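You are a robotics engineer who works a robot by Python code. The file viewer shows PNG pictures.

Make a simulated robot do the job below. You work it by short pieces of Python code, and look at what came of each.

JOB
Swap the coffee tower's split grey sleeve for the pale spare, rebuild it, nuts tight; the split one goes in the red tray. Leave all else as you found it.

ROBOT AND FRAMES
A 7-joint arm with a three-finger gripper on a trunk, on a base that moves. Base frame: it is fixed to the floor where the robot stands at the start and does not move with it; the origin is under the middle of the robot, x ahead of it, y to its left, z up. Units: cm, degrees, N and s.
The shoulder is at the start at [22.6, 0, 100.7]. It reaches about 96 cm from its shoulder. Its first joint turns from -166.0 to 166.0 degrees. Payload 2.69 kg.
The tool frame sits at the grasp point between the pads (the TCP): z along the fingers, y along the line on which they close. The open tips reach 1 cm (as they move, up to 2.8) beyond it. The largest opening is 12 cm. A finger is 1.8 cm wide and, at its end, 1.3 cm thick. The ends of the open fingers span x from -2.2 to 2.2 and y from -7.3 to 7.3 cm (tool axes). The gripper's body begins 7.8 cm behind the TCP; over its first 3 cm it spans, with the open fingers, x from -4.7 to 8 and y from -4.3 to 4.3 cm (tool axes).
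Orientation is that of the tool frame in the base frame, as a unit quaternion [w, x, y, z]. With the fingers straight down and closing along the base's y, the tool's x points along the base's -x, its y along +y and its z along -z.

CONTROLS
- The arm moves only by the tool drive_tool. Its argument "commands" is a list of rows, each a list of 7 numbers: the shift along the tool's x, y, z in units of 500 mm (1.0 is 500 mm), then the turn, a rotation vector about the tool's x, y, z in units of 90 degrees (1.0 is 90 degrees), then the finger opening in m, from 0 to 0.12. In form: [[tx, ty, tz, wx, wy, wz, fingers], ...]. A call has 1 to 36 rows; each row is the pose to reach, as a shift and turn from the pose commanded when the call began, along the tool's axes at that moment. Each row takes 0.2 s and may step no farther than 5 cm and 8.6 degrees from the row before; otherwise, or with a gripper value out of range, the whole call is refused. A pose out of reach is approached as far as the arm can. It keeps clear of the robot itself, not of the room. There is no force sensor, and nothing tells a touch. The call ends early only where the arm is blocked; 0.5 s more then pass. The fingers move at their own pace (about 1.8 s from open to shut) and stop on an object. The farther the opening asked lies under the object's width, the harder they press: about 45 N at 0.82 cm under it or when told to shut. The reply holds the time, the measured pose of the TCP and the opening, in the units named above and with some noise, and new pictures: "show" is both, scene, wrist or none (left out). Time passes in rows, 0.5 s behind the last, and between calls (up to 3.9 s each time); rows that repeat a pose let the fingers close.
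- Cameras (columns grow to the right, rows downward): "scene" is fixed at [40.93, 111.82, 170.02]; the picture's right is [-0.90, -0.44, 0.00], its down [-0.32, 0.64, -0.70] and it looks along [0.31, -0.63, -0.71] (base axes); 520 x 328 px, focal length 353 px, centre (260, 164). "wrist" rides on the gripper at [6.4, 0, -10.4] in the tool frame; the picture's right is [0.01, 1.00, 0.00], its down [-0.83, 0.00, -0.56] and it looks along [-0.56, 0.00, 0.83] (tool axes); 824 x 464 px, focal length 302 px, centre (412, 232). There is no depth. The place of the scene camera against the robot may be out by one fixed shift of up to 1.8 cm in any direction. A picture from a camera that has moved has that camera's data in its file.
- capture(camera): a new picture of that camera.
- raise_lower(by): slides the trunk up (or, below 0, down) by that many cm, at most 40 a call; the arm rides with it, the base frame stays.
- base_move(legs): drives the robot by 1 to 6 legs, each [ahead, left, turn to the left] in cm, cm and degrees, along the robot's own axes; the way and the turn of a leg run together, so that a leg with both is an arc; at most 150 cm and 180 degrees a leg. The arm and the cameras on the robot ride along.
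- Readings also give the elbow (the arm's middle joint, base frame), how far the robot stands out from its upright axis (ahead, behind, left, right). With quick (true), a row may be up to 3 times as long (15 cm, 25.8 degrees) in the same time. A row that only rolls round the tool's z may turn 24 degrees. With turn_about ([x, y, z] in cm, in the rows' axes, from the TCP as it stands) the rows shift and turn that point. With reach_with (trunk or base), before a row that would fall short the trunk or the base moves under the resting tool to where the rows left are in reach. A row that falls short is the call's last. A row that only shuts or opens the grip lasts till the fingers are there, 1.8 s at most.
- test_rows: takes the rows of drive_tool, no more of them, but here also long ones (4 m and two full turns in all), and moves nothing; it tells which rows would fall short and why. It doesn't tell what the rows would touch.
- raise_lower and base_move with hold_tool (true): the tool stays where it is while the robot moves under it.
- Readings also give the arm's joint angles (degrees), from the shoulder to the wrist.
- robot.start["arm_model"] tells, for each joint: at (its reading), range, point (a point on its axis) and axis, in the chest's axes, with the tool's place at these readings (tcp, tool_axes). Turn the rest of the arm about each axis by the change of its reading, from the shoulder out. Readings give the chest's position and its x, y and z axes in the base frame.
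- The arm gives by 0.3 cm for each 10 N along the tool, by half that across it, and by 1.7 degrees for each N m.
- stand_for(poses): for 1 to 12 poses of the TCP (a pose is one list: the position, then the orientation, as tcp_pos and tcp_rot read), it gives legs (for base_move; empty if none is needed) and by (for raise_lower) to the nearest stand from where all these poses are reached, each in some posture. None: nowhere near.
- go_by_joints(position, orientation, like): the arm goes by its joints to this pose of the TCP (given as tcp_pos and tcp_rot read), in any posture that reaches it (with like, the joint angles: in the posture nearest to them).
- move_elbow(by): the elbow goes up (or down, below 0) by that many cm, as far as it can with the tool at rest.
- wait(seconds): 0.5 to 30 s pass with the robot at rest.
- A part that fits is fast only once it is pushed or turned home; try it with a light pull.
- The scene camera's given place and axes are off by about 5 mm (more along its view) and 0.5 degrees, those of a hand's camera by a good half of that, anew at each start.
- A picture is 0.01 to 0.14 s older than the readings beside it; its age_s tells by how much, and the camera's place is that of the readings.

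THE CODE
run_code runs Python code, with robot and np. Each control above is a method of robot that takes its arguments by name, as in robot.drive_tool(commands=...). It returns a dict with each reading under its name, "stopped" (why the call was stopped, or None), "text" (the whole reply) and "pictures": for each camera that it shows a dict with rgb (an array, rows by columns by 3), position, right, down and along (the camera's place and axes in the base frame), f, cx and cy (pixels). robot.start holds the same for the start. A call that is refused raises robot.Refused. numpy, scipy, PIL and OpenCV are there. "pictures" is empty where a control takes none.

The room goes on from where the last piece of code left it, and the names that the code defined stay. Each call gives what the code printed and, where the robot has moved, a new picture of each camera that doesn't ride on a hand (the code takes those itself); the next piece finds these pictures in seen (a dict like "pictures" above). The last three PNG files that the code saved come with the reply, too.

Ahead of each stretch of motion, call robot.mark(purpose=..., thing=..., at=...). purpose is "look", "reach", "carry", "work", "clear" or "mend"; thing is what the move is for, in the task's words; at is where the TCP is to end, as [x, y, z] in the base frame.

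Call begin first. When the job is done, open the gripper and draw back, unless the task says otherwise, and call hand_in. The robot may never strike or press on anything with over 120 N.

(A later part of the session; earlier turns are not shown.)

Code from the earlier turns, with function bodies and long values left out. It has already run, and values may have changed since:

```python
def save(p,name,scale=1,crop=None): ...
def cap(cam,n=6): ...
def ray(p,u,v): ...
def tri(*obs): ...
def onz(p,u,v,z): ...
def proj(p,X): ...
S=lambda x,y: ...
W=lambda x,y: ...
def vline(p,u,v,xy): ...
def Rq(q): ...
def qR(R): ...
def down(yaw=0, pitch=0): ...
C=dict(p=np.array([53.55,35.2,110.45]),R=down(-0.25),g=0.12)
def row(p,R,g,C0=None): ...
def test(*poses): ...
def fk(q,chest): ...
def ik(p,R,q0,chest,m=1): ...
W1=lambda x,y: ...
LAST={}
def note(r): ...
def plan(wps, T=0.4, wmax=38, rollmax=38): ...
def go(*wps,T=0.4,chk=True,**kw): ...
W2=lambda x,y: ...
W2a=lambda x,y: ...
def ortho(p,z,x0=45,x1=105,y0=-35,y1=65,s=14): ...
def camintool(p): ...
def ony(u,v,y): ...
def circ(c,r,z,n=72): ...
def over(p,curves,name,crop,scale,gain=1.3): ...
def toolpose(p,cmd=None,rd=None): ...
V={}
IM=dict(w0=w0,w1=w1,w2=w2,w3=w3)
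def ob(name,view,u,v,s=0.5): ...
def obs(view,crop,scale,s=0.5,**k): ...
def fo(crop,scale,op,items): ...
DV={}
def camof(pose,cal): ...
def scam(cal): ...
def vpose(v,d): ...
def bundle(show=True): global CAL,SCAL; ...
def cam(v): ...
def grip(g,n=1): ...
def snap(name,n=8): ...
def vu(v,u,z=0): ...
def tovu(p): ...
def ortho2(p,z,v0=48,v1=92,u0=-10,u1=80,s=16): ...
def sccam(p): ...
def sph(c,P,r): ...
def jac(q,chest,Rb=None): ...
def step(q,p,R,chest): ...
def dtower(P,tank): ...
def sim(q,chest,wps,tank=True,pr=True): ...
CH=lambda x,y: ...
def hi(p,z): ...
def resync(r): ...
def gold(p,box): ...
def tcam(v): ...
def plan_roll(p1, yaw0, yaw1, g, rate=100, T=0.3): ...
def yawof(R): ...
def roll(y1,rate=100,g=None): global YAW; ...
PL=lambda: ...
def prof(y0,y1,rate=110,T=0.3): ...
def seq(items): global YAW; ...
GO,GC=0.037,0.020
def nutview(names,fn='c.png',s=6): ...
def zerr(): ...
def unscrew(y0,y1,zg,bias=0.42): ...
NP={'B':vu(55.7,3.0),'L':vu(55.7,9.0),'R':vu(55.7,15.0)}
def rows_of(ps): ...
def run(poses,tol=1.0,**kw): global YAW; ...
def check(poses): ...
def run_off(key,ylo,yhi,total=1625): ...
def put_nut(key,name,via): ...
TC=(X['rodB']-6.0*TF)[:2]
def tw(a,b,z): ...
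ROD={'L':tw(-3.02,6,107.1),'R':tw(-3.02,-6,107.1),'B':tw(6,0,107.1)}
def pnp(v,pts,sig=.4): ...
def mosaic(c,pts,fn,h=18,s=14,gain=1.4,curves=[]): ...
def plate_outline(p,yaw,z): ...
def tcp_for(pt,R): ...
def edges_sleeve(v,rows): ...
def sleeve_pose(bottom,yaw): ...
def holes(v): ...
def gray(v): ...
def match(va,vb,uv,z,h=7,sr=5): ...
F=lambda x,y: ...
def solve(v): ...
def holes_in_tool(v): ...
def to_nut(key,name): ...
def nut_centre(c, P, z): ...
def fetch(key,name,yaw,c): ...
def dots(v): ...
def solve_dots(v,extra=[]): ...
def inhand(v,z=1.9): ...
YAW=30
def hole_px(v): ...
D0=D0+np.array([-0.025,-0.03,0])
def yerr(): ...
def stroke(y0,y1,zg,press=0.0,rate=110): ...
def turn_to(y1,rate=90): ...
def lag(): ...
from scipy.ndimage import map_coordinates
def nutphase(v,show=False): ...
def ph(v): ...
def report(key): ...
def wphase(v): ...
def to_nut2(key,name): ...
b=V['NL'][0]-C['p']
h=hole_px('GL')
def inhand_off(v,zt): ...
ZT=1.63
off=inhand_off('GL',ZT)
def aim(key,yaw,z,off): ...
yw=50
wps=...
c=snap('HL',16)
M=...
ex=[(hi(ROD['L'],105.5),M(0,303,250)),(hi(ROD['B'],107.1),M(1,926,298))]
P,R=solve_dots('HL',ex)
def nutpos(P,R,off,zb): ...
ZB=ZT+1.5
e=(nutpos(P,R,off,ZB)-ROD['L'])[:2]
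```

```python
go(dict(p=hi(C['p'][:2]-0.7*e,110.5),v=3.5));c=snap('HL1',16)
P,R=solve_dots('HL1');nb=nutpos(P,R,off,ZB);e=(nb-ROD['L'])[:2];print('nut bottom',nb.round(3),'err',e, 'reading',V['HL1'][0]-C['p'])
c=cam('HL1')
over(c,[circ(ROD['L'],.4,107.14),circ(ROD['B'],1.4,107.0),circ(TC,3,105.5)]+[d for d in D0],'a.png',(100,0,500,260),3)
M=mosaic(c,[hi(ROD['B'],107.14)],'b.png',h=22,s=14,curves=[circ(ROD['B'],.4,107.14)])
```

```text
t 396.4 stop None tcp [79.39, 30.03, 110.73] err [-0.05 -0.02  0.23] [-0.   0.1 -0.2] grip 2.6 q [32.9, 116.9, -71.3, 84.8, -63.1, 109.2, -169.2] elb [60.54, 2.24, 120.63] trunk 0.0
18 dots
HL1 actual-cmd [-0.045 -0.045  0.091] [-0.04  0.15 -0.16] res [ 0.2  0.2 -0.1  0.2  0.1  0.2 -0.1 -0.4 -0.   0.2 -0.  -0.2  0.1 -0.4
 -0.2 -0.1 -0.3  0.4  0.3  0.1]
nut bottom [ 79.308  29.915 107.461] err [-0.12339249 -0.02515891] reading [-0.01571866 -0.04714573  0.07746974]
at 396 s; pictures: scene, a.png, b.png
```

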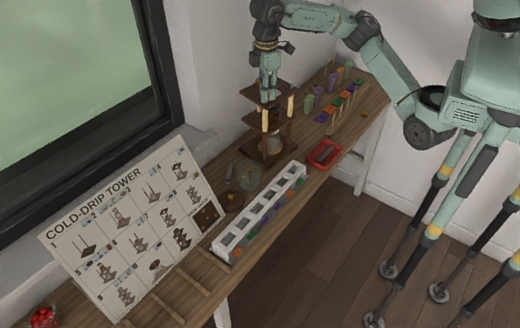

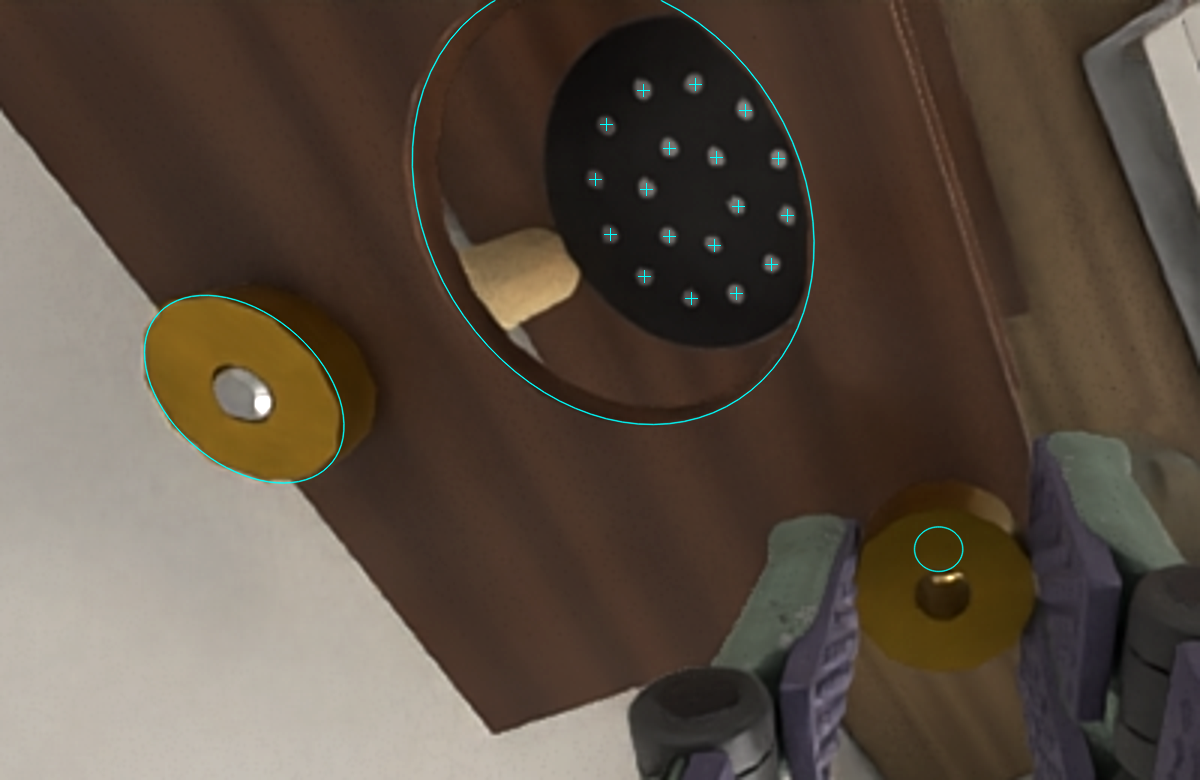

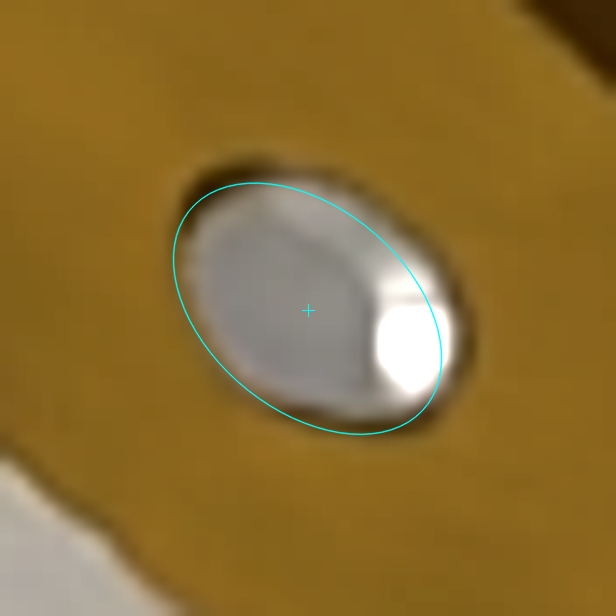

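```python
def meas(name,key):
    snap(name,12);P,R=solve_dots(name);nb=nutpos(P,R,off,ZB);e=(nb-ROD[key])[:2];print('nut bottom',nb.round(3),'err',e.round(3),'reading',(V[name][0]-C['p']).round(3));return e
go(dict(p=hi(C['p'][:2]-0.9*e,110.3),v=2));e=meas('HL2','L')
nutview(['HL1','HL2'],'c.png',6)
```

```text
t 397.3 stop None tcp [79.56, 29.95, 110.44] err [ 0.01 -0.13  0.14] [-0.   0.4 -0.1] grip 2.6 q [32.7, 116.7, -71.5, 84.6, -63.3, 109.1, -169.4] elb [60.2, 2.33, 120.78] trunk 0.0
16 dots
HL2 actual-cmd [ 0.006 -0.085  0.081] [-0.01  0.25 -0.07] res [ 0.3  0.3  0.1 -0.4 -0.1  0.1 -0.1  0.1  0.2 -0.5 -0.   0.  -0.2  0.4
 -0.   0.1 -0.2 -0.   0.1 -0. ]
nut bottom [ 79.466  29.899 107.251] err [ 0.034 -0.04 ] reading [-0.007 -0.047  0.069]
at 397 s; pictures: scene, c.png
```

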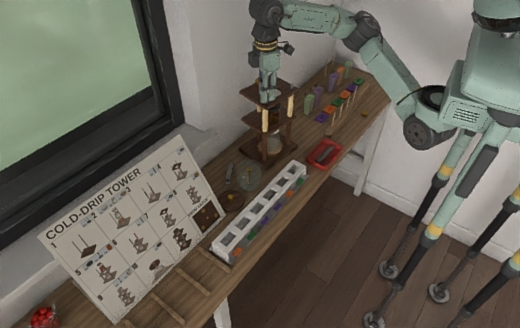

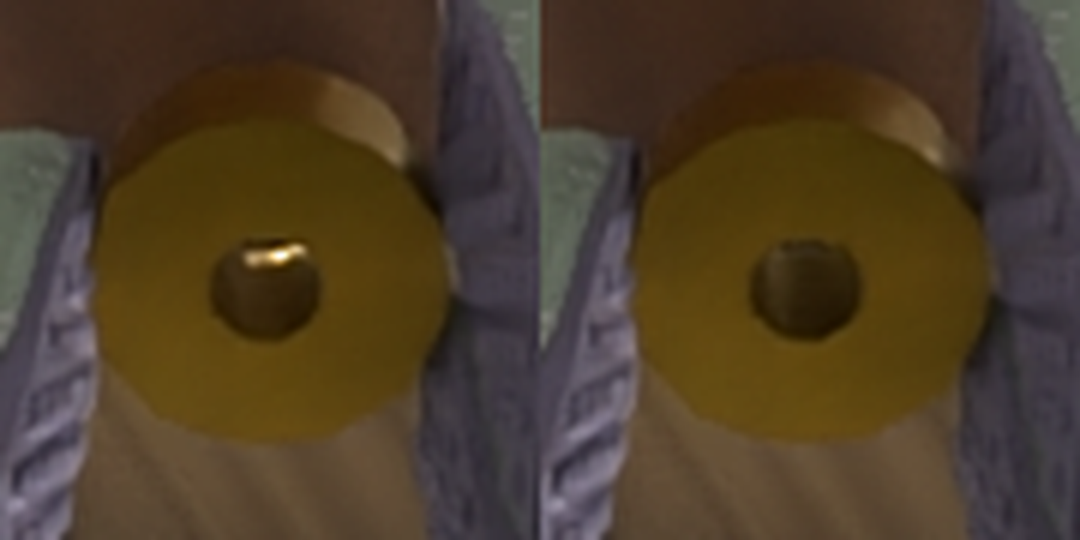

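```python
def ze(name): return V[name][0][2]-C['p'][2]
def zread(n=6):
    return np.mean([toolpose(robot.capture(camera='wrist')['pictures']['wrist'])[0][2] for i in range(n)])-C['p'][2]
names=['HL2']
xy=C['p'][:2]-0.6*e
for z in [109.92,109.55]:
    go(dict(p=hi(xy,z),v=2));n='Ld%d'%(z*100);e=meas(n,'L');names.append(n);d=vpose(n,DV[n])[0][2]-z;print('dz',round(d,2),round(zread(),2))
    if d>0.2: break
nutview(names,'c.png',5)
```

```text
t 398.4 stop None tcp [79.57, 30.05, 109.97] err [ 0.04 -0.05  0.05] [-0.   0.1 -0.1] grip 2.6 q [33.1, 116.4, -71.5, 85.5, -63.6, 108.5, -169.1] elb [60.55, 2.34, 120.35] trunk 0.0
18 dots
Ld10992 actual-cmd [ 0.014 -0.099  0.041] [-0.03  0.02 -0.1 ] res [ 0.1  0.2 -0.1 -0.   0.3  0.  -0.1 -0.1 -0.1  0.1 -0.   0.1  0.4 -0.5
 -0.1  0.1 -0.4  0.1 -0.   0.1]
nut bottom [ 79.465  29.909 106.831] err [ 0.033 -0.031] reading [ 0.028 -0.081  0.014]
dz 0.04 -0.01
t 399.1 stop None tcp [79.63, 30.0, 109.84] err [ 0.1  -0.1   0.29] [ 0.   0.3 -0.1] grip 2.6 q [33.1, 116.2, -71.7, 85.7, -63.7, 108.4, -169.0] elb [60.82, 2.48, 120.52] trunk 0.0
16 dots
Ld10955 actual-cmd [ 0.025 -0.113  0.156] [ 0.03  0.16 -0.07] res [ 0.3  0.2 -0.2 -0.4 -0.   0.4 -0.1  0.1  0.4 -0.6 -0.2  0.  -0.3  0.3
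 -0.   0.1 -0.  -0.2  0.1  0.2]
nut bottom [ 79.469  29.898 106.576] err [ 0.037 -0.042] reading [ 0.015 -0.103  0.122]
dz 0.16 0.07
at 399 s; pictures: scene, c.png
```

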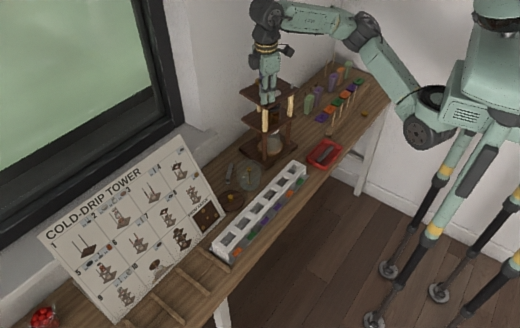

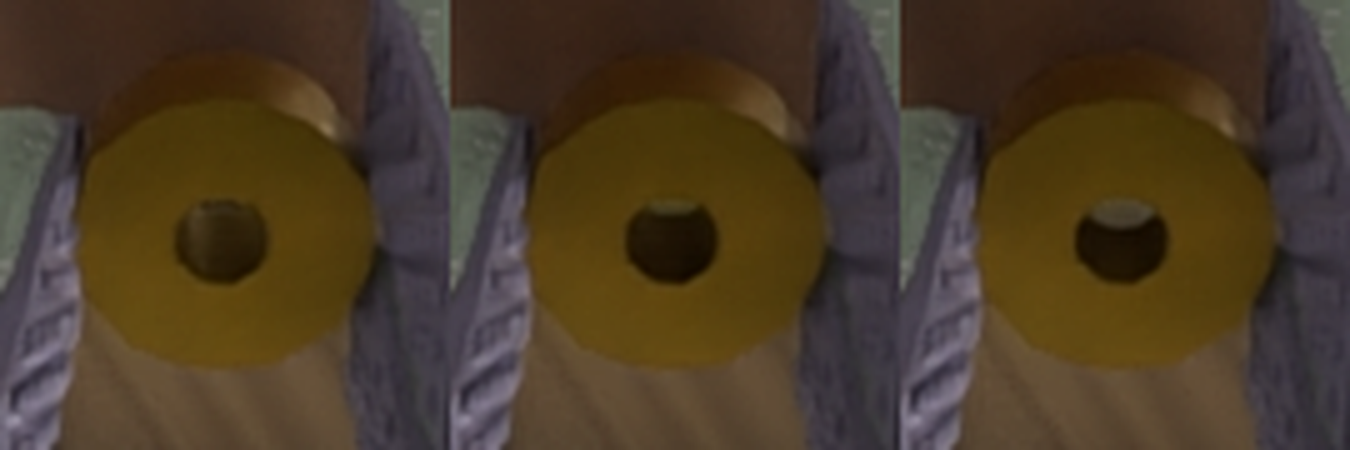

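```python
go(dict(p=hi(C['p'][:2]+[0.01,-0.05],109.02),v=2));e=meas('Ld3','L');print(zread())
nutview(['Ld10955','Ld3','m5'],'c.png',5)
```

```text
t 400.0 stop None tcp [79.61, 30.01, 109.27] err [ 0.07 -0.04  0.25] [-0.   0.1 -0.1] grip 2.6 q [33.4, 115.8, -71.8, 86.5, -64.0, 107.9, -168.8] elb [60.64, 1.95, 120.39] trunk 0.0
15 dots
Ld3 actual-cmd [-0.016 -0.094  0.173] [-0.03  0.04 -0.07] res [-0.2  0.1  0.  -0.4  0.   0.2  0.5 -0.2 -0.1  0.  -0.4  0.2  0.1 -0.1
  0.1 -0.2 -0.1  0.1 -0.1  0.2]
nut bottom [ 79.444  29.863 106.063] err [ 0.012 -0.077] reading [ 0.033 -0.071  0.14 ]
0.17072580996232034
at 400 s; pictures: scene, c.png
```

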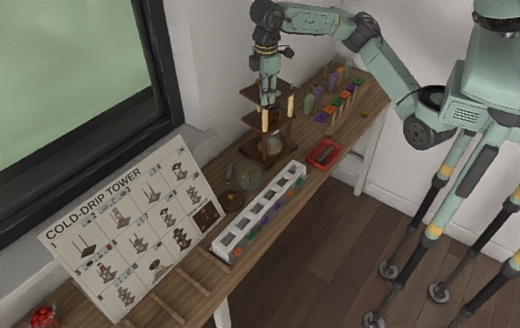

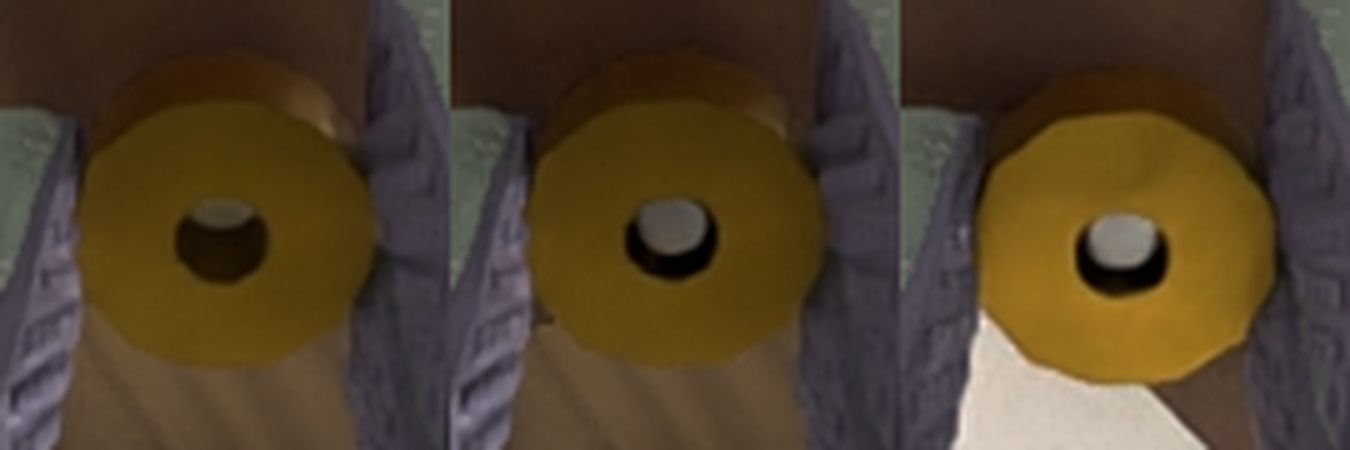

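```python
robot.mark(purpose='work',thing='left nut',at=list(hi(ROD['L'],108.6)))
def first_stroke(y1,off,ax):
    y0=YAW;z0=C['p'][2];o=np.array([off[0],off[1],0]);a0=C['p']+C['R'].apply(o);rows=[];ys=prof(y0,y1,105)
    for y in ys:
        s=(y-y0)/(y1-y0);a=a0+(hi(ax,z0)-a0)*s;p=hi(a-down(y).apply(o),z0+(y-y0)/360*.125)
        d=C['R'].inv().apply(p-C['p'])/50;rows.append([float(d[0]),float(d[1]),float(d[2]),0,0,float(-(y-y0)/90),GC])
    r=robot.drive_tool(commands=rows)
    globals()['YAW']=float(y1);C.update(p=p,R=down(y1),g=GC);note(r)
    if r['stopped']: raise RuntimeError('stopped')
first_stroke(-280,off,np.array([79.44,29.92]));turned=330
print(LAST['text']);l,p=report('L');print(zread())
nutview(['Ld3','Ls330','Bs358'],'c.png',5)
```

```text
t 404.0 stop None tcp [79.64, 29.95, 109.2] err [ 0.18 -0.09  0.29] [-0.1  0.1  0. ] grip 2.6 q [34.9, 120.7, -76.7, 86.7, -59.2, 103.4, 158.6] elb [58.97, 2.05, 122.61] trunk 0.0
time: 404.0
tcp_pos: [79.64, 29.95, 109.2]
tcp_rot: [-0.001, -0.643, 0.766, 0.0]
grip_width: 2.6
joint angles: [34.9, 120.7, -76.7, 86.7, -59.2, 103.4, 158.6]
elbow: [58.97, 2.05, 122.61]
joints allow a turn about the tool's z of: [10.0, -330.0]
trunk travel left (down, up): [-61.4, 0.0]
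robot x, y, heading: [9.6, 16.76, -0.2]
stands out: [74.9, 30.6, 30.6, 30.6]
chest position: [22.03, 17.11, 103.72]
chest axes: [[1.0, -0.0071, 0.0006], [0.0071, 1.0, 0.0002], [-0.0006, -0.0002, 1.0]]
>> 330 lag 0.01 phase 6.0 zerr 0.27 w 2.6
0.24256091973467164
at 404 s; pictures: scene, c.png
```

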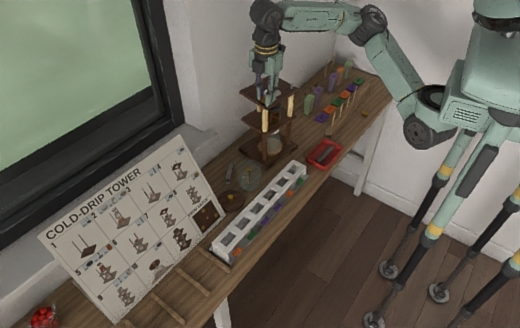

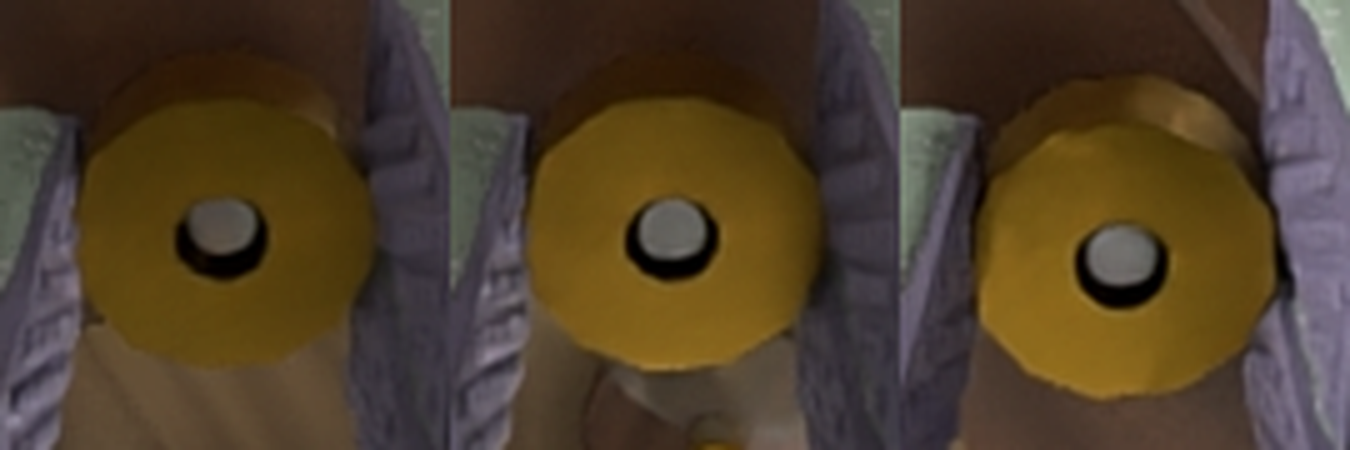

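```python
def seq2(items):
    # items: (yaw, p, grip)
    global YAW
    for i in range(0,len(items),36):
        it=items[i:i+36];rows=[]
        for y,p,g in it:
            d=C['R'].inv().apply(p-C['p'])/50;rows.append([float(d[0]),float(d[1]),float(d[2]),0,0,float(-(y-YAW)/90),g])
        r=robot.drive_tool(commands=rows)
        YAW=float(it[-1][0]);C.update(p=np.array(it[-1][1]),R=down(YAW),g=it[-1][2]);note(r)
        if r['stopped']: raise RuntimeError('stopped')
    return r
def stroke2(y0,y1,pg,g=GC,rate=110):
    p=C['p'].copy();ya=YAW
    it=[(ya,p,GO)]+[(y,p+(pg-p)*(y-ya)/(y0-ya),GO) for y in prof(ya,y0)]+[(y0,pg,g)]
    it2=[(y,pg+[0,0,(y-y0)/360*.125],g) for y in prof(y0,y1,rate)]
    if len(it)+len(it2)<=36: return seq2(it+it2)
    seq2(it);return seq2(it2)
AXL=np.array([79.44,29.92])
for k in range(3):
    stroke2(50,-280,hi(AXL,108.98-0.115*k));turned+=330;l,p=report('L')
    if l>0.4: break
nutview([k for k in ['Ls330','Ls660','Ls990','Ls1320','Bs1258'] if k in IM],'c.png',4)
```

```text
t 412.6 stop None tcp [79.45, 29.8, 108.87] err [ 0.01 -0.12  0.  ] [-0.2  0.  -0.1] grip 2.67 q [35.0, 119.7, -75.9, 87.2, -60.3, 103.7, 159.2] elb [59.41, 1.63, 122.4] trunk 0.0
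>> 660 lag -0.1 phase 6.9 zerr 0.0 w 2.67
t 421.3 stop None tcp [79.52, 29.85, 108.83] err [ 0.08 -0.07  0.08] [ 0.1 -0.1 -0.4] grip 2.67 q [35.8, 121.7, -77.7, 87.5, -58.2, 101.6, 158.5] elb [58.34, 1.77, 123.59] trunk 0.0
>> 990 lag -0.4 phase 5.1 zerr 0.03 w 2.67
t 429.9 stop None tcp [79.4, 30.03, 108.69] err [-0.04  0.11  0.05] [0.2 0.1 0.1] grip 2.58 q [35.8, 121.7, -78.0, 87.5, -57.9, 101.4, 158.0] elb [58.34, 1.77, 123.59] trunk 0.0
>> 1320 lag 0.06 phase 7.1 zerr -0.01 w 2.58
at 430 s; pictures: scene, c.png
```

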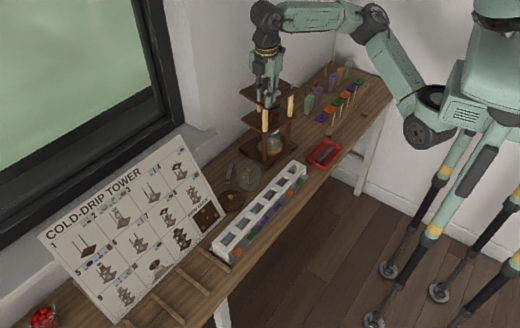

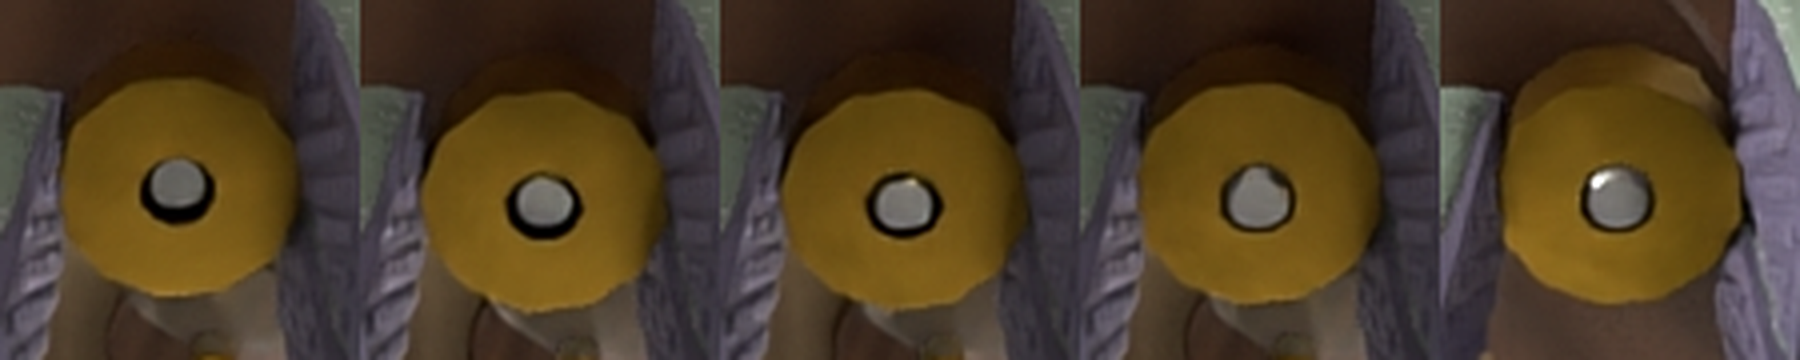

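```python
GT=0.012
stroke2(50,-145,hi(AXL,108.68),g=GT,rate=95);turned+=195;l,p1=report('L')
turn_to(YAW-45,50);turned+=45;l,p2=report('L')
print([(v,round(yawof(V[v][1]),1),wphase(v)) for v in ['L0','Ls1320','Ls1515','Ls1560']])
nutview(['Ls1515','Ls1560','L0'],'c.png',5)
```

```text
t 438.0 stop None tcp [79.35, 29.99, 108.71] err [-0.09  0.07  0.1 ] [0.  0.3 0.3] grip 2.64 q [35.0, 118.8, -75.2, 87.6, -60.7, 104.2, 24.5] elb [59.34, 1.64, 121.69] trunk 0.0
>> 1515 lag 0.23 phase 3.5 zerr 0.12 w 2.64
t 439.5 stop None tcp [79.4, 30.02, 108.73] err [-0.04  0.1   0.13] [0.1 0.2 0.5] grip 2.64 q [35.0, 118.7, -75.1, 87.6, -60.8, 104.0, 69.3] elb [59.41, 2.05, 121.87] trunk 0.0
>> 1560 lag 0.42 phase -10.9 zerr 0.03 w 2.64
[('L0', np.float64(115.0), np.float64(28.2)), ('Ls1320', np.float64(80.0), np.float64(12.9)), ('Ls1515', np.float64(-144.8), np.float64(1.7)), ('Ls1560', np.float64(170.3), np.float64(1.2))]
at 439 s; pictures: scene, c.png
```

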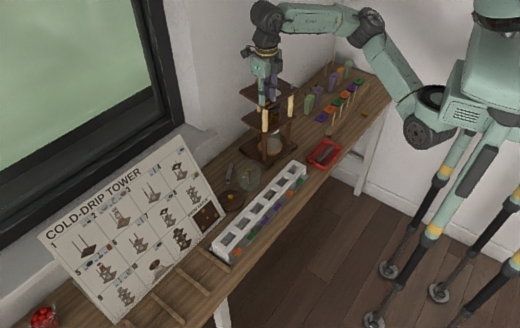

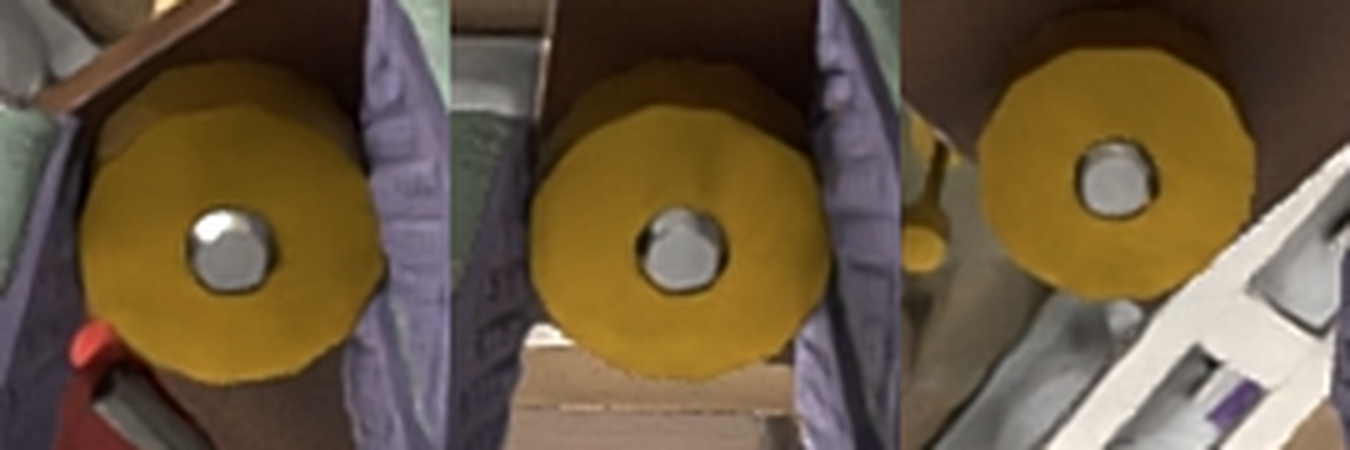

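```python
turn_to(YAW-20,45);turned+=20;l,p2=report('L')
print([(v,round(yawof(V[v][1]),1),wphase(v)) for v in ['Ls1515','Ls1560','Ls1580']])
nutview(['Ls1560','Ls1580'],'c.png',5)
wps=to_nut2('R','right nut')
g0=C['g'];C['g']=0.042
ps=plan(wps,0.4);C['g']=g0;print(len(ps));print(check(ps))
for a in ps[::2]: print(np.round(a[0],1),round(yawof(a[1])),np.round(tovu(a[0]),1))
```

```text
t 440.5 stop None tcp [79.57, 30.01, 108.69] err [0.13 0.09 0.1 ] [ 0.1 -0.4  0.3] grip 2.64 q [35.0, 118.6, -74.9, 87.7, -61.3, 104.1, 89.4] elb [59.41, 1.48, 121.59] trunk 0.0
>> 1580 lag 0.32 phase 3.2 zerr 0.04 w 2.64
[('Ls1515', np.float64(-144.8), np.float64(1.7)), ('Ls1560', np.float64(170.3), np.float64(1.2)), ('Ls1580', np.float64(150.2), np.float64(27.0))]
29
every row is in reach
[ 79.4  29.9 109. ] 152 [72.  44.9]
[ 79.3  29.7 111.6] 164 [71.9 44.7]
[ 76.9  26.7 112.3] 180 [70.2 41.3]
[ 73.9  22.9 112.2] -164 [68.  36.9]
[ 71.1  19.2 112.1] -148 [65.9 32.8]
[ 68.   15.3 112.1] -131 [63.7 28.4]
[ 65.   11.4 111.9] -114 [61.5 23.9]
[ 62.6   6.4 109.4] -98 [60.1 18.5]
[ 60.3   0.9 106.1] -81 [59.  12.7]
[ 58.1  -4.5 102.8] -64 [57.9  7. ]
[55.9 -9.9 99.4] -47 [56.7  1.2]
[ 54.3 -13.7  95.7] -32 [55.9 -2.8]
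[ 54.2 -13.9  90.3] -17 [55.9 -3. ]
[ 54.2 -13.9  86.2] -11 [55.9 -3. ]
[ 54.2 -13.9  84.5] -11 [55.9 -3. ]
at 440 s; pictures: scene, c.png
```

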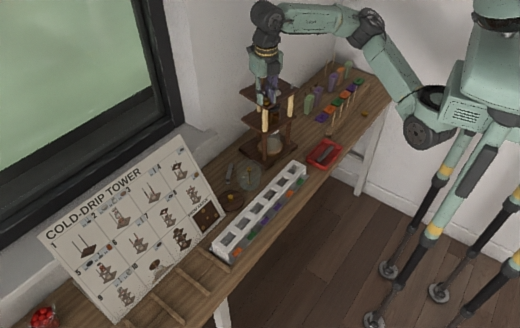

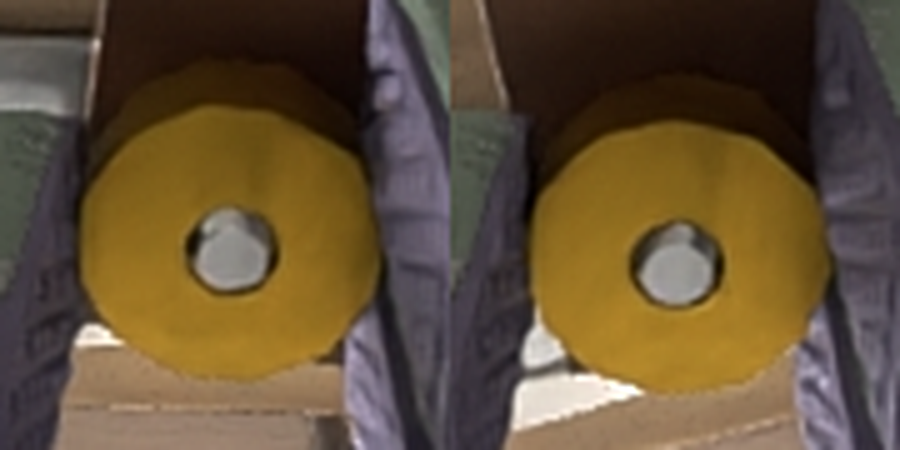

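```python
robot.mark(purpose='clear',thing='left nut',at=list(hi(C['p'],112.3)))
grip(0.042)
wps=to_nut2('R','right nut');go(*wps);c=snap('NR')
P=nut_centre(c,NP['R'],80.6);b=V['NR'][0]-C['p'];print('nut',P,'bias',b.round(2),NP['R'],YAW)
u,v=proj(c,P)
over(c,[P,circ(P,1.36,80.6)],'a.png',(int(u)-90,int(v)-45,int(u)+90,int(v)+65),6)
```

```text
t 441.2 stop None tcp [79.56, 29.95, 108.74] err [0.12 0.03 0.15] [ 0.   0.1 -0.3] grip 4.2 q [34.8, 118.7, -75.2, 87.4, -60.9, 104.4, 90.1] elb [59.52, 2.28, 121.46] trunk 0.0
t 447.4 stop None tcp [54.26, -13.85, 84.38] err [ 0.03  0.05 -0.12] [0.2 0.1 0.2] grip 4.2 q [117.8, 93.5, -84.2, 127.2, -83.5, 92.6, -159.4] elb [18.05, -16.07, 106.16] trunk 0.0
nut [ 54.22 -13.89  80.6 ] bias [-0.03  0.01 -0.09] [ 54.22852098 -13.89523344   0.        ] -11.300000000000011
at 447 s; pictures: scene, a.png
```

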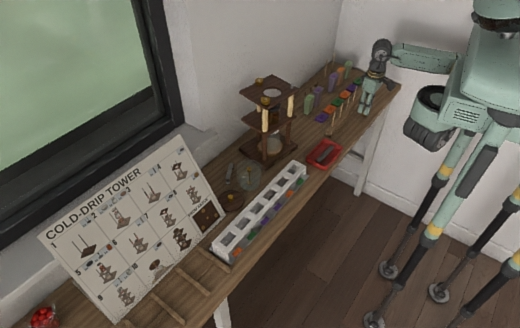

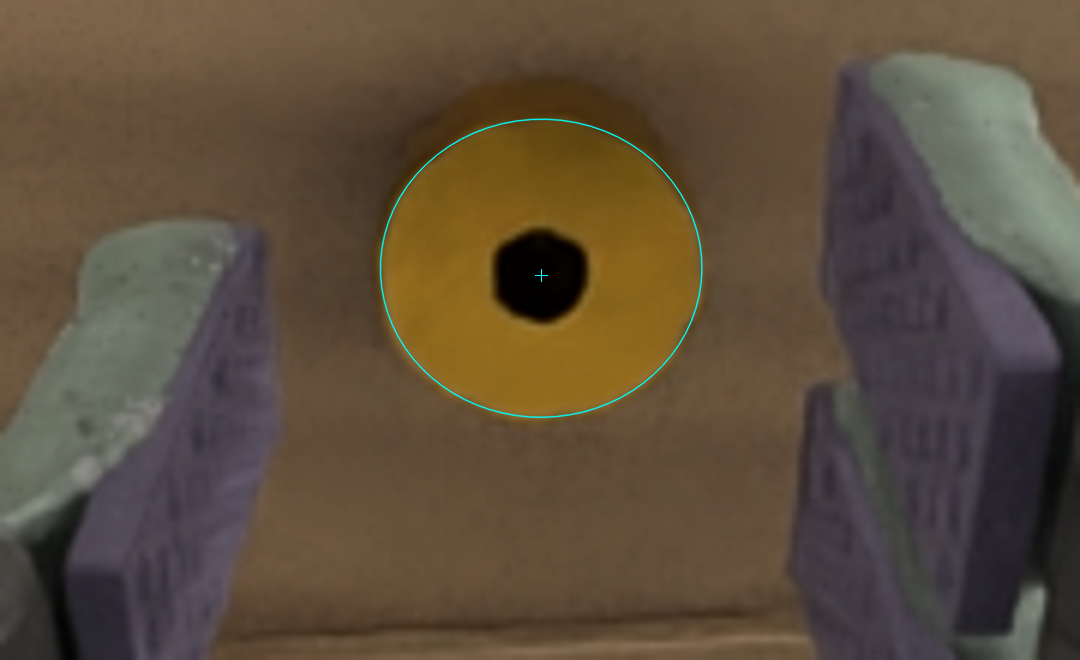

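```python
go(dict(p=hi(P+[-0.02,0,0],82.22),v=3,g=0.038))
grip(GC);snap('GR');ZT=V['GR'][0][2]-80.6;ZB=ZT+1.5;off=inhand_off('GR',ZT);print(hole_px('GR'),off,ZT)
assert 2.5<LAST['grip_width']<2.8 and abs(off[0])<0.25
robot.mark(purpose='carry',thing='right nut',at=list(hi(ROD['R'],109.1)))
yw=44
wps=[dict(p=hi(C['p'],86),v=8),dict(p=hi(C['p'],97),v=20,R=down(-5)),dict(p=hi(vu(61,19),113.6),R=down(24),v=22),dict(p=aim('R',yw,114.2,off),R=down(yw),v=14),dict(p=aim('R',yw,113.4,off),v=4)]
go(*wps);c=snap('HR',16)
print(V['HR'][0]-C['p'],ROD['R'])
over(c,[circ(ROD['R'],.4,107.14),circ(ROD['R'],.4,105.5),circ(ROD['B'],1.4,107.0),circ(ROD['L'],1.4,107.0),circ(TC,3,105.5)],'a.png',(0,0,824,464),1.5)
M=mosaic(c,[hi(ROD['R'],106.4),hi(ROD['L'],107.14),hi(ROD['B'],107.14)],'b.png',h=18,s=14,curves=[circ(ROD['R'],.4,107.14),circ(ROD['R'],.4,105.5),circ(ROD['B'],.4,107.14),circ(ROD['L'],.4,107.14)])
nutview(['GR','HR'],'c.png',5)
```

```text
t 448.9 stop None tcp [54.24, -13.88, 82.31] err [0.04 0.01 0.09] [0.  0.2 0. ] grip 3.79 q [117.8, 92.0, -87.2, 127.7, -86.5, 91.0, -159.2] elb [18.16, -16.49, 105.03] trunk 0.0
t 450.1 stop None tcp [54.23, -13.87, 82.32] err [0.03 0.02 0.1 ] [0.  0.2 0. ] grip 2.62 q [117.8, 92.0, -87.2, 127.7, -86.5, 91.0, -159.2] elb [18.16, -16.49, 105.03] trunk 0.0
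[414.46651883 201.75697887] [-0.08  0.01  1.67] 1.6732888518456974
t 454.7 stop None tcp [75.62, 18.46, 113.51] err [ 0.25 -0.11  0.11] [-0.3  0.  -0.1] grip 2.62 q [51.9, 117.7, -63.2, 92.5, -58.7, 112.5, -170.6] elb [53.5, -5.81, 121.93] trunk 0.0
[ 0.10572796 -0.05990467  0.06948894] [ 75.42384756  18.62903854 107.14      ]
at 455 s; pictures: scene, a.png, b.png, c.png
```

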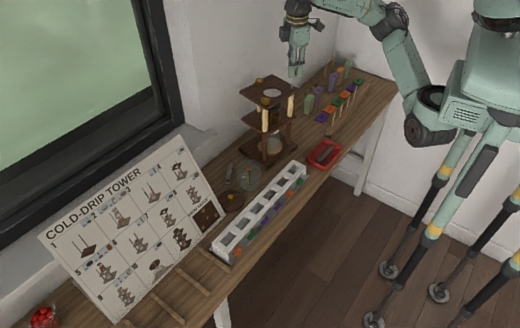

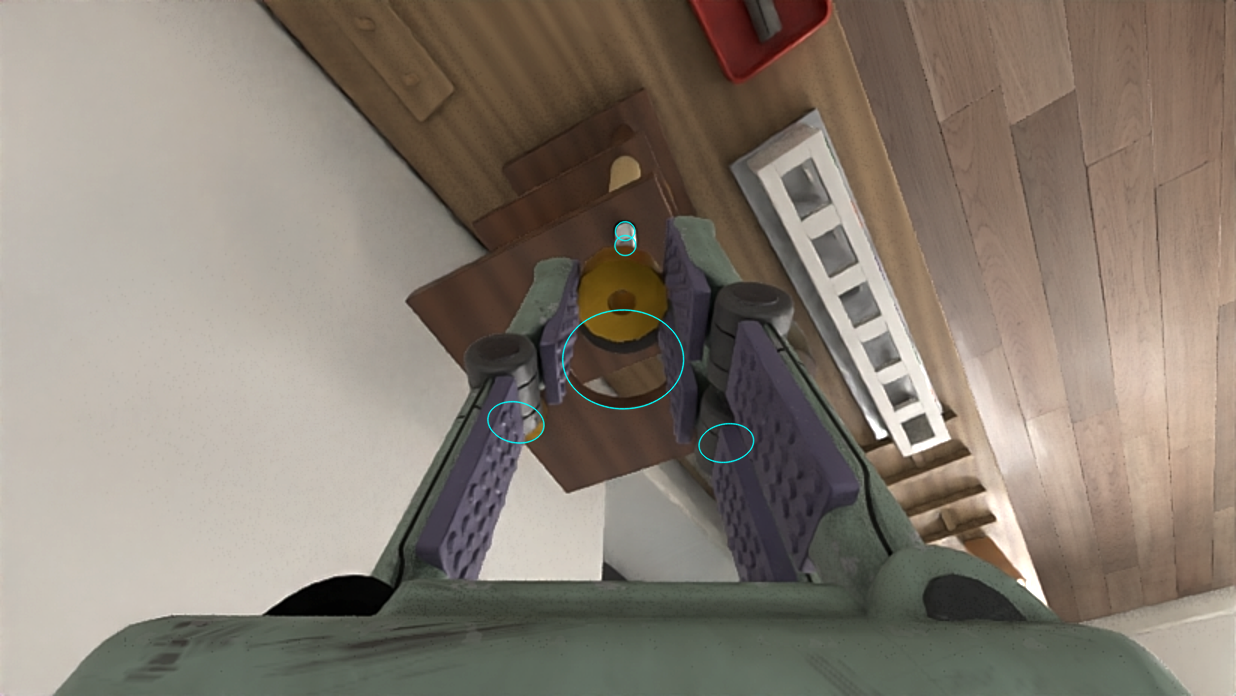

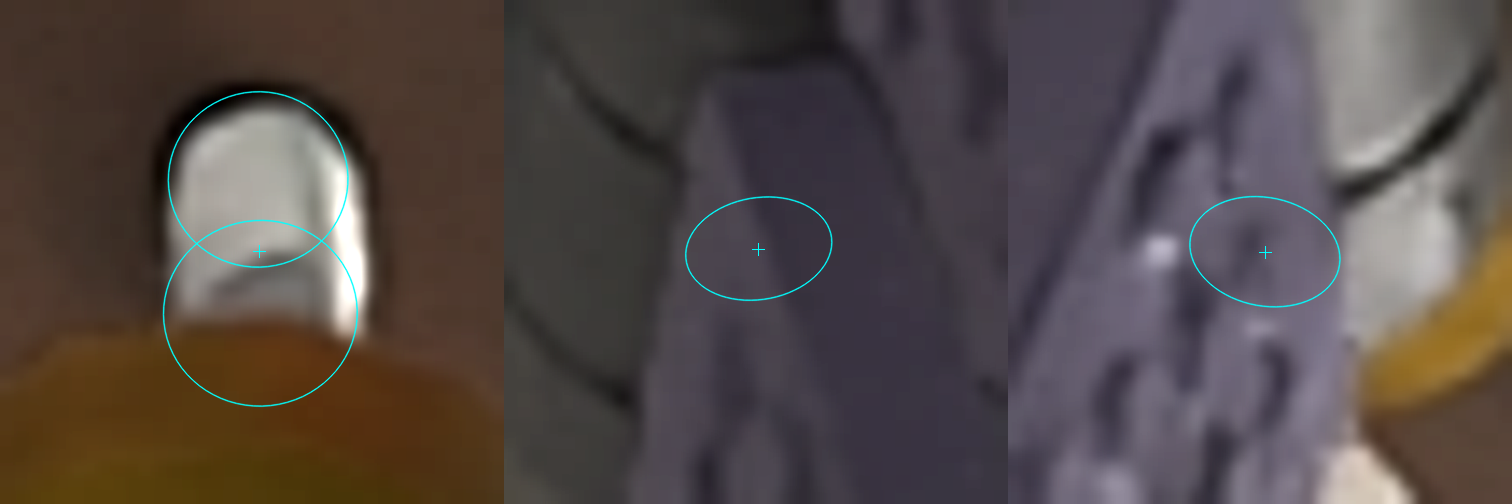

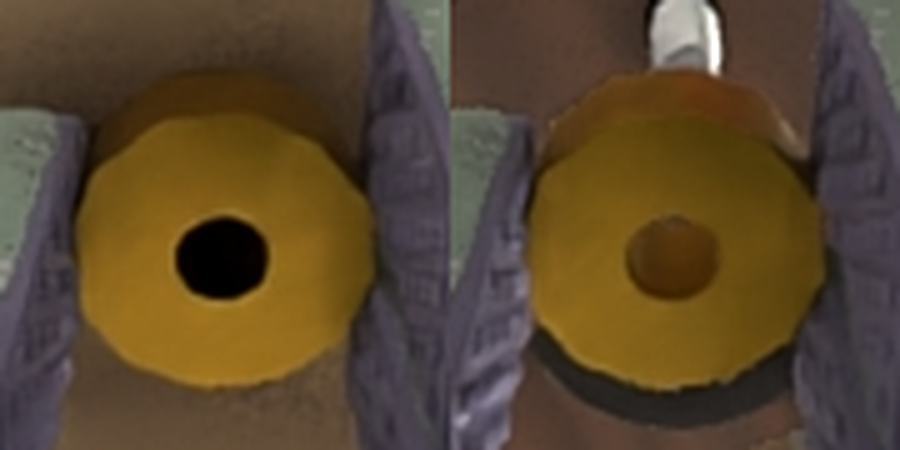

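```python
P,R=pnp('HR',[(hi(ROD['R'],105.5),M(0,264,187))],.25)
nb=nutpos(P,R,off,ZB);e=(nb-ROD['R'])[:2];print(nb,e)
c=cam('HR')
K0=[onz(c,655/1.5,174/1.5,105.5),onz(c,406/1.5,300/1.5,105.5),onz(c,568/1.5,492/1.5,105.5)];print(K0)
M=mosaic(c,K0,'b.png',h=18,s=14,gain=2.0)
```

```text
HR actual-cmd [ 0.104 -0.099  0.063] [-0.17  0.06 -0.09] res [-0. -0.]
[ 75.52471248  18.52059069 110.28953615] [ 0.10086491 -0.10844784]
[array([ 72.99,  17.85, 105.5 ]), array([ 84.69,  13.72, 105.5 ]), array([ 89.63,  27.7 , 105.5 ])]
at 455 s; pictures: b.png
```

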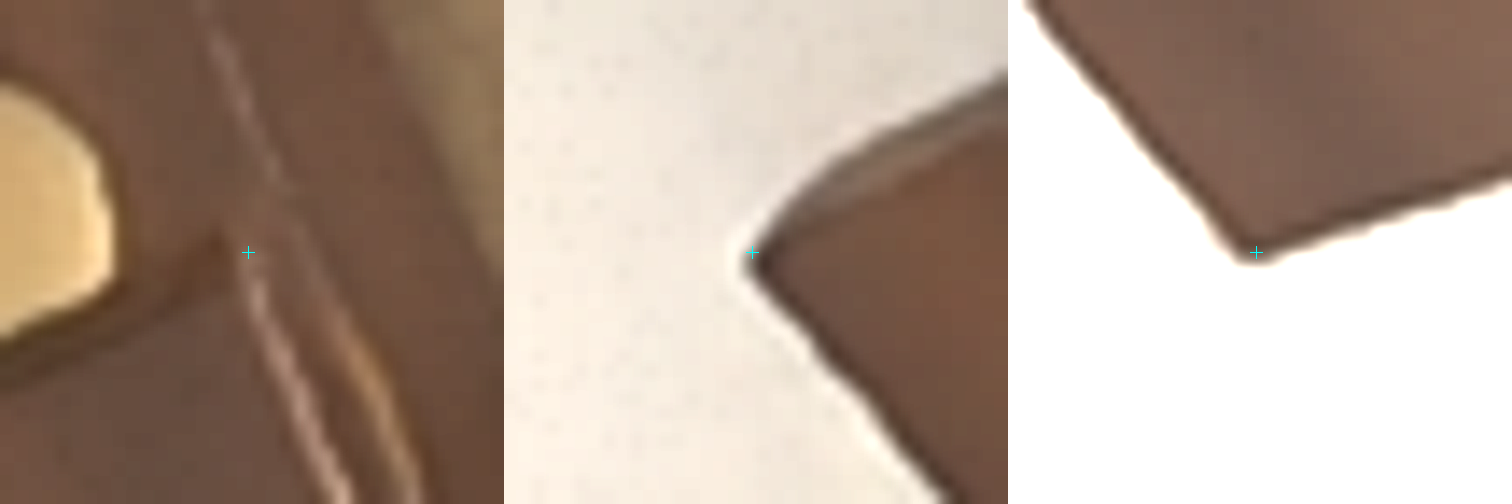

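```python
K=[onz(c,*M(0,243,275),105.5),onz(c,*M(1,738,262),105.5),onz(c,*M(2,1250,272),105.5)]
def patch(c,P,s=0.9,n=37):
    g=np.linspace(-s,s,n);X_,Y_=np.meshgrid(g,g);W=np.c_[P[0]+X_.ravel(),P[1]+Y_.ravel(),np.full(n*n,P[2])]
    uv=proj(c,W);im=np.log(c['rgb'].astype(float).mean(2)+5)
    return map_coordinates(im,[uv[:,1]-.5,uv[:,0]-.5],order=1).reshape(n,n)
def track(ref,v,Ks):
    from scipy.optimize import minimize
    c0=cam(ref);c1=cam(v);out=[]
    for P in Ks:
        a=patch(c0,P);a=(a-a.mean())/a.std()
        def f(d):
            b=patch(c1,P+[d[0],d[1],0]);return -((b-b.mean())/b.std()*a).mean()
        s=minimize(f,[0,0],method='Nelder-Mead',options=dict(initial_simplex=[[0,0],[.1,0],[0,.1]],xatol=.003));print('  track',s.x.round(3),round(-s.fun,3))
        if -s.fun>.8: out.append((P,proj(c1,P+[s.x[0],s.x[1],0])))
    return out
def meas2(name,key):
    snap(name,12);P,R=pnp(name,track('HR',name,K),.35);nb=nutpos(P,R,off,ZB);e=(nb-ROD[key])[:2];print('nut bottom',nb.round(3),'err',e.round(3),'reading',(V[name][0]-C['p']).round(3));return e
go(dict(p=aim('R',yw,110.5,off)+[-0.01,0.09,0],v=3.5));e=meas2('HR1','R')
M=mosaic(cam('HR1'),K,'b.png',h=18,s=14,gain=2.0);save(IM['HR1']['rgb'],'a.png',1.3)
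```

```text
t 456.2 stop None tcp [75.42, 18.67, 110.62] err [0.06 0.01 0.12] [-0.3  0.  -0.1] grip 2.62 q [52.7, 115.2, -64.5, 96.9, -60.2, 109.9, -168.9] elb [53.8, -6.81, 120.69] trunk 0.0
  track [-0.092  0.014] 0.912
  track [0.045 0.01 ] 0.996
  track [0.088 0.091] 0.994
HR1 actual-cmd [ 0.103  0.016 -0.05 ] [-0.12  0.13 -0.09] res [-0.2  0.3 -0.1 -0.4  0.3 -0. ]
nut bottom [ 75.509  18.728 107.276] err [0.085 0.099] reading [0.007 0.013 0.059]
at 456 s; pictures: scene, b.png, a.png
```

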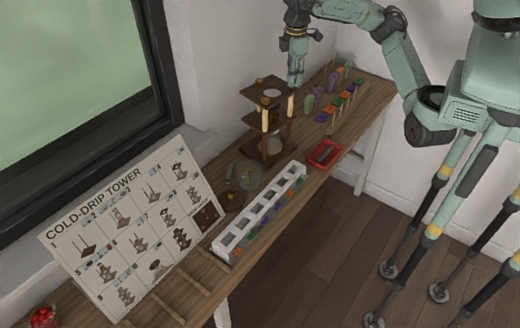

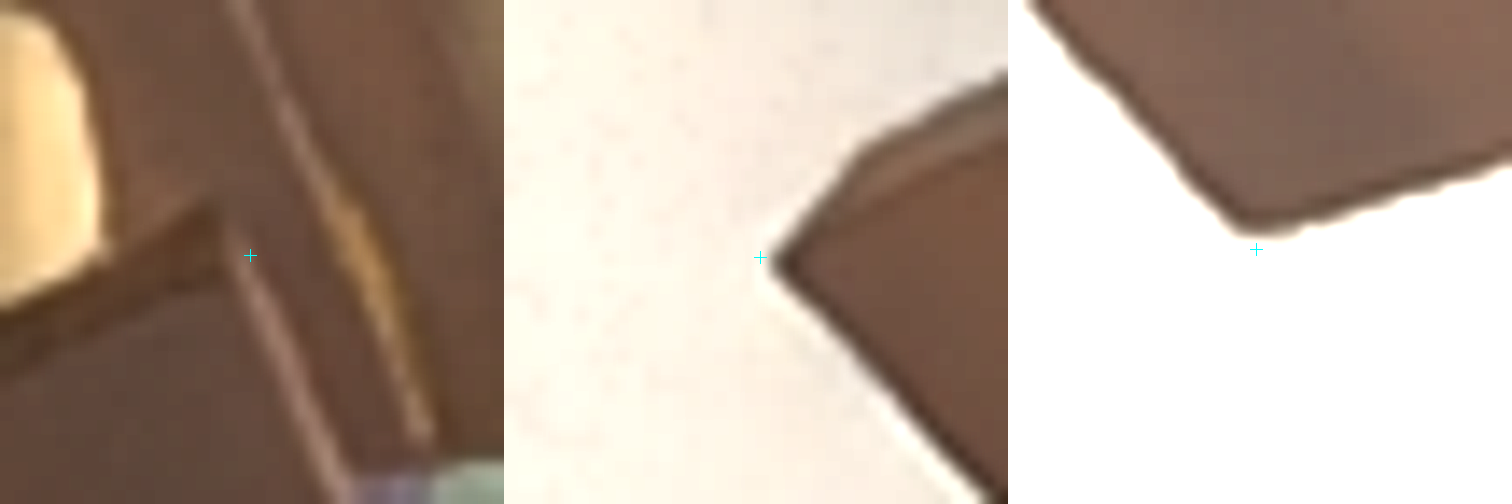

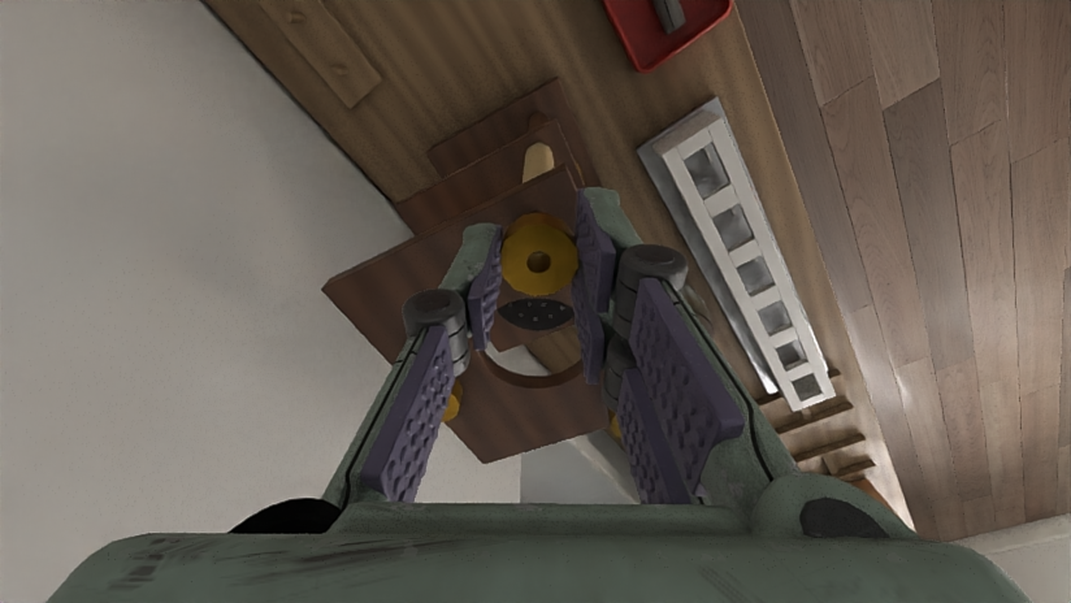

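```python
c=cam('HR1');k0=M(0,243,275)
def dots2(v):
    c=cam(v);a=c['rgb'].astype(float).mean(2);out=[]
    for P in D0:
        u,w=proj(c,P);x0,y0=int(round(u))-4,int(round(w))-4
        if not(0<x0<800 and 0<y0<450): continue
        s=a[y0:y0+8,x0:x0+8];bg=np.median(s)
        rim=np.r_[s[0],s[-1],s[:,0],s[:,-1]]
        rgb=c['rgb'][y0:y0+8,x0:x0+8].astype(float).mean((0,1))
        if bg<45 and s.max()-bg>20 and rim.max()-bg<12 and rgb[0]-rgb[2]<10:
            ww=np.clip(s-bg-5,0,None);ys,xs=np.indices(s.shape);out.append((P,np.array([x0+(ww*xs).sum()/ww.sum()+.5,y0+(ww*ys).sum()/ww.sum()+.5])))
    return out
dd=dots2('HR1');print(len(dd))
tr=track('HR','HR1',K[1:])
for pts in ([(K[0],k0)]+tr, dd, [(K[0],k0)]+tr+dd[:4]):
    P,R=pnp('HR1',pts,.4);nb=nutpos(P,R,off,ZB);e=(nb-ROD['R'])[:2];print('   nut bottom',nb.round(3),'err',e.round(3))
over(cam('HR1'),[d for d in D0],'a.png',(370,210,460,270),10,2)
```

```text
3
  track [0.024 0.018] 0.996
  track [ 0.022 -0.02 ] 0.994
HR1 actual-cmd [ 0.025 -0.017 -0.009] [-0.14  0.08 -0.03] res [-0.1 -0.1  0.1  0.  -0.  -0.1]
   nut bottom [ 75.434  18.695 107.317] err [0.01  0.066]
HR1 actual-cmd [0.057 0.011 0.068] [-0.13  0.05 -0.1 ] res [-0.2  0.1  0.1  0.2  0.1 -0.2]
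   nut bottom [ 75.468  18.723 107.394] err [0.044 0.094]
HR1 actual-cmd [ 0.037 -0.012 -0.   ] [-0.03  0.03 -0.08] res [-0.1 -0.5  0.2 -0.2  0.2 -0.6 -0.3  0.7 -0.1  0.7 -0.   0.3]
   nut bottom [ 75.449  18.705 107.326] err [0.026 0.076]
at 456 s; pictures: a.png
```

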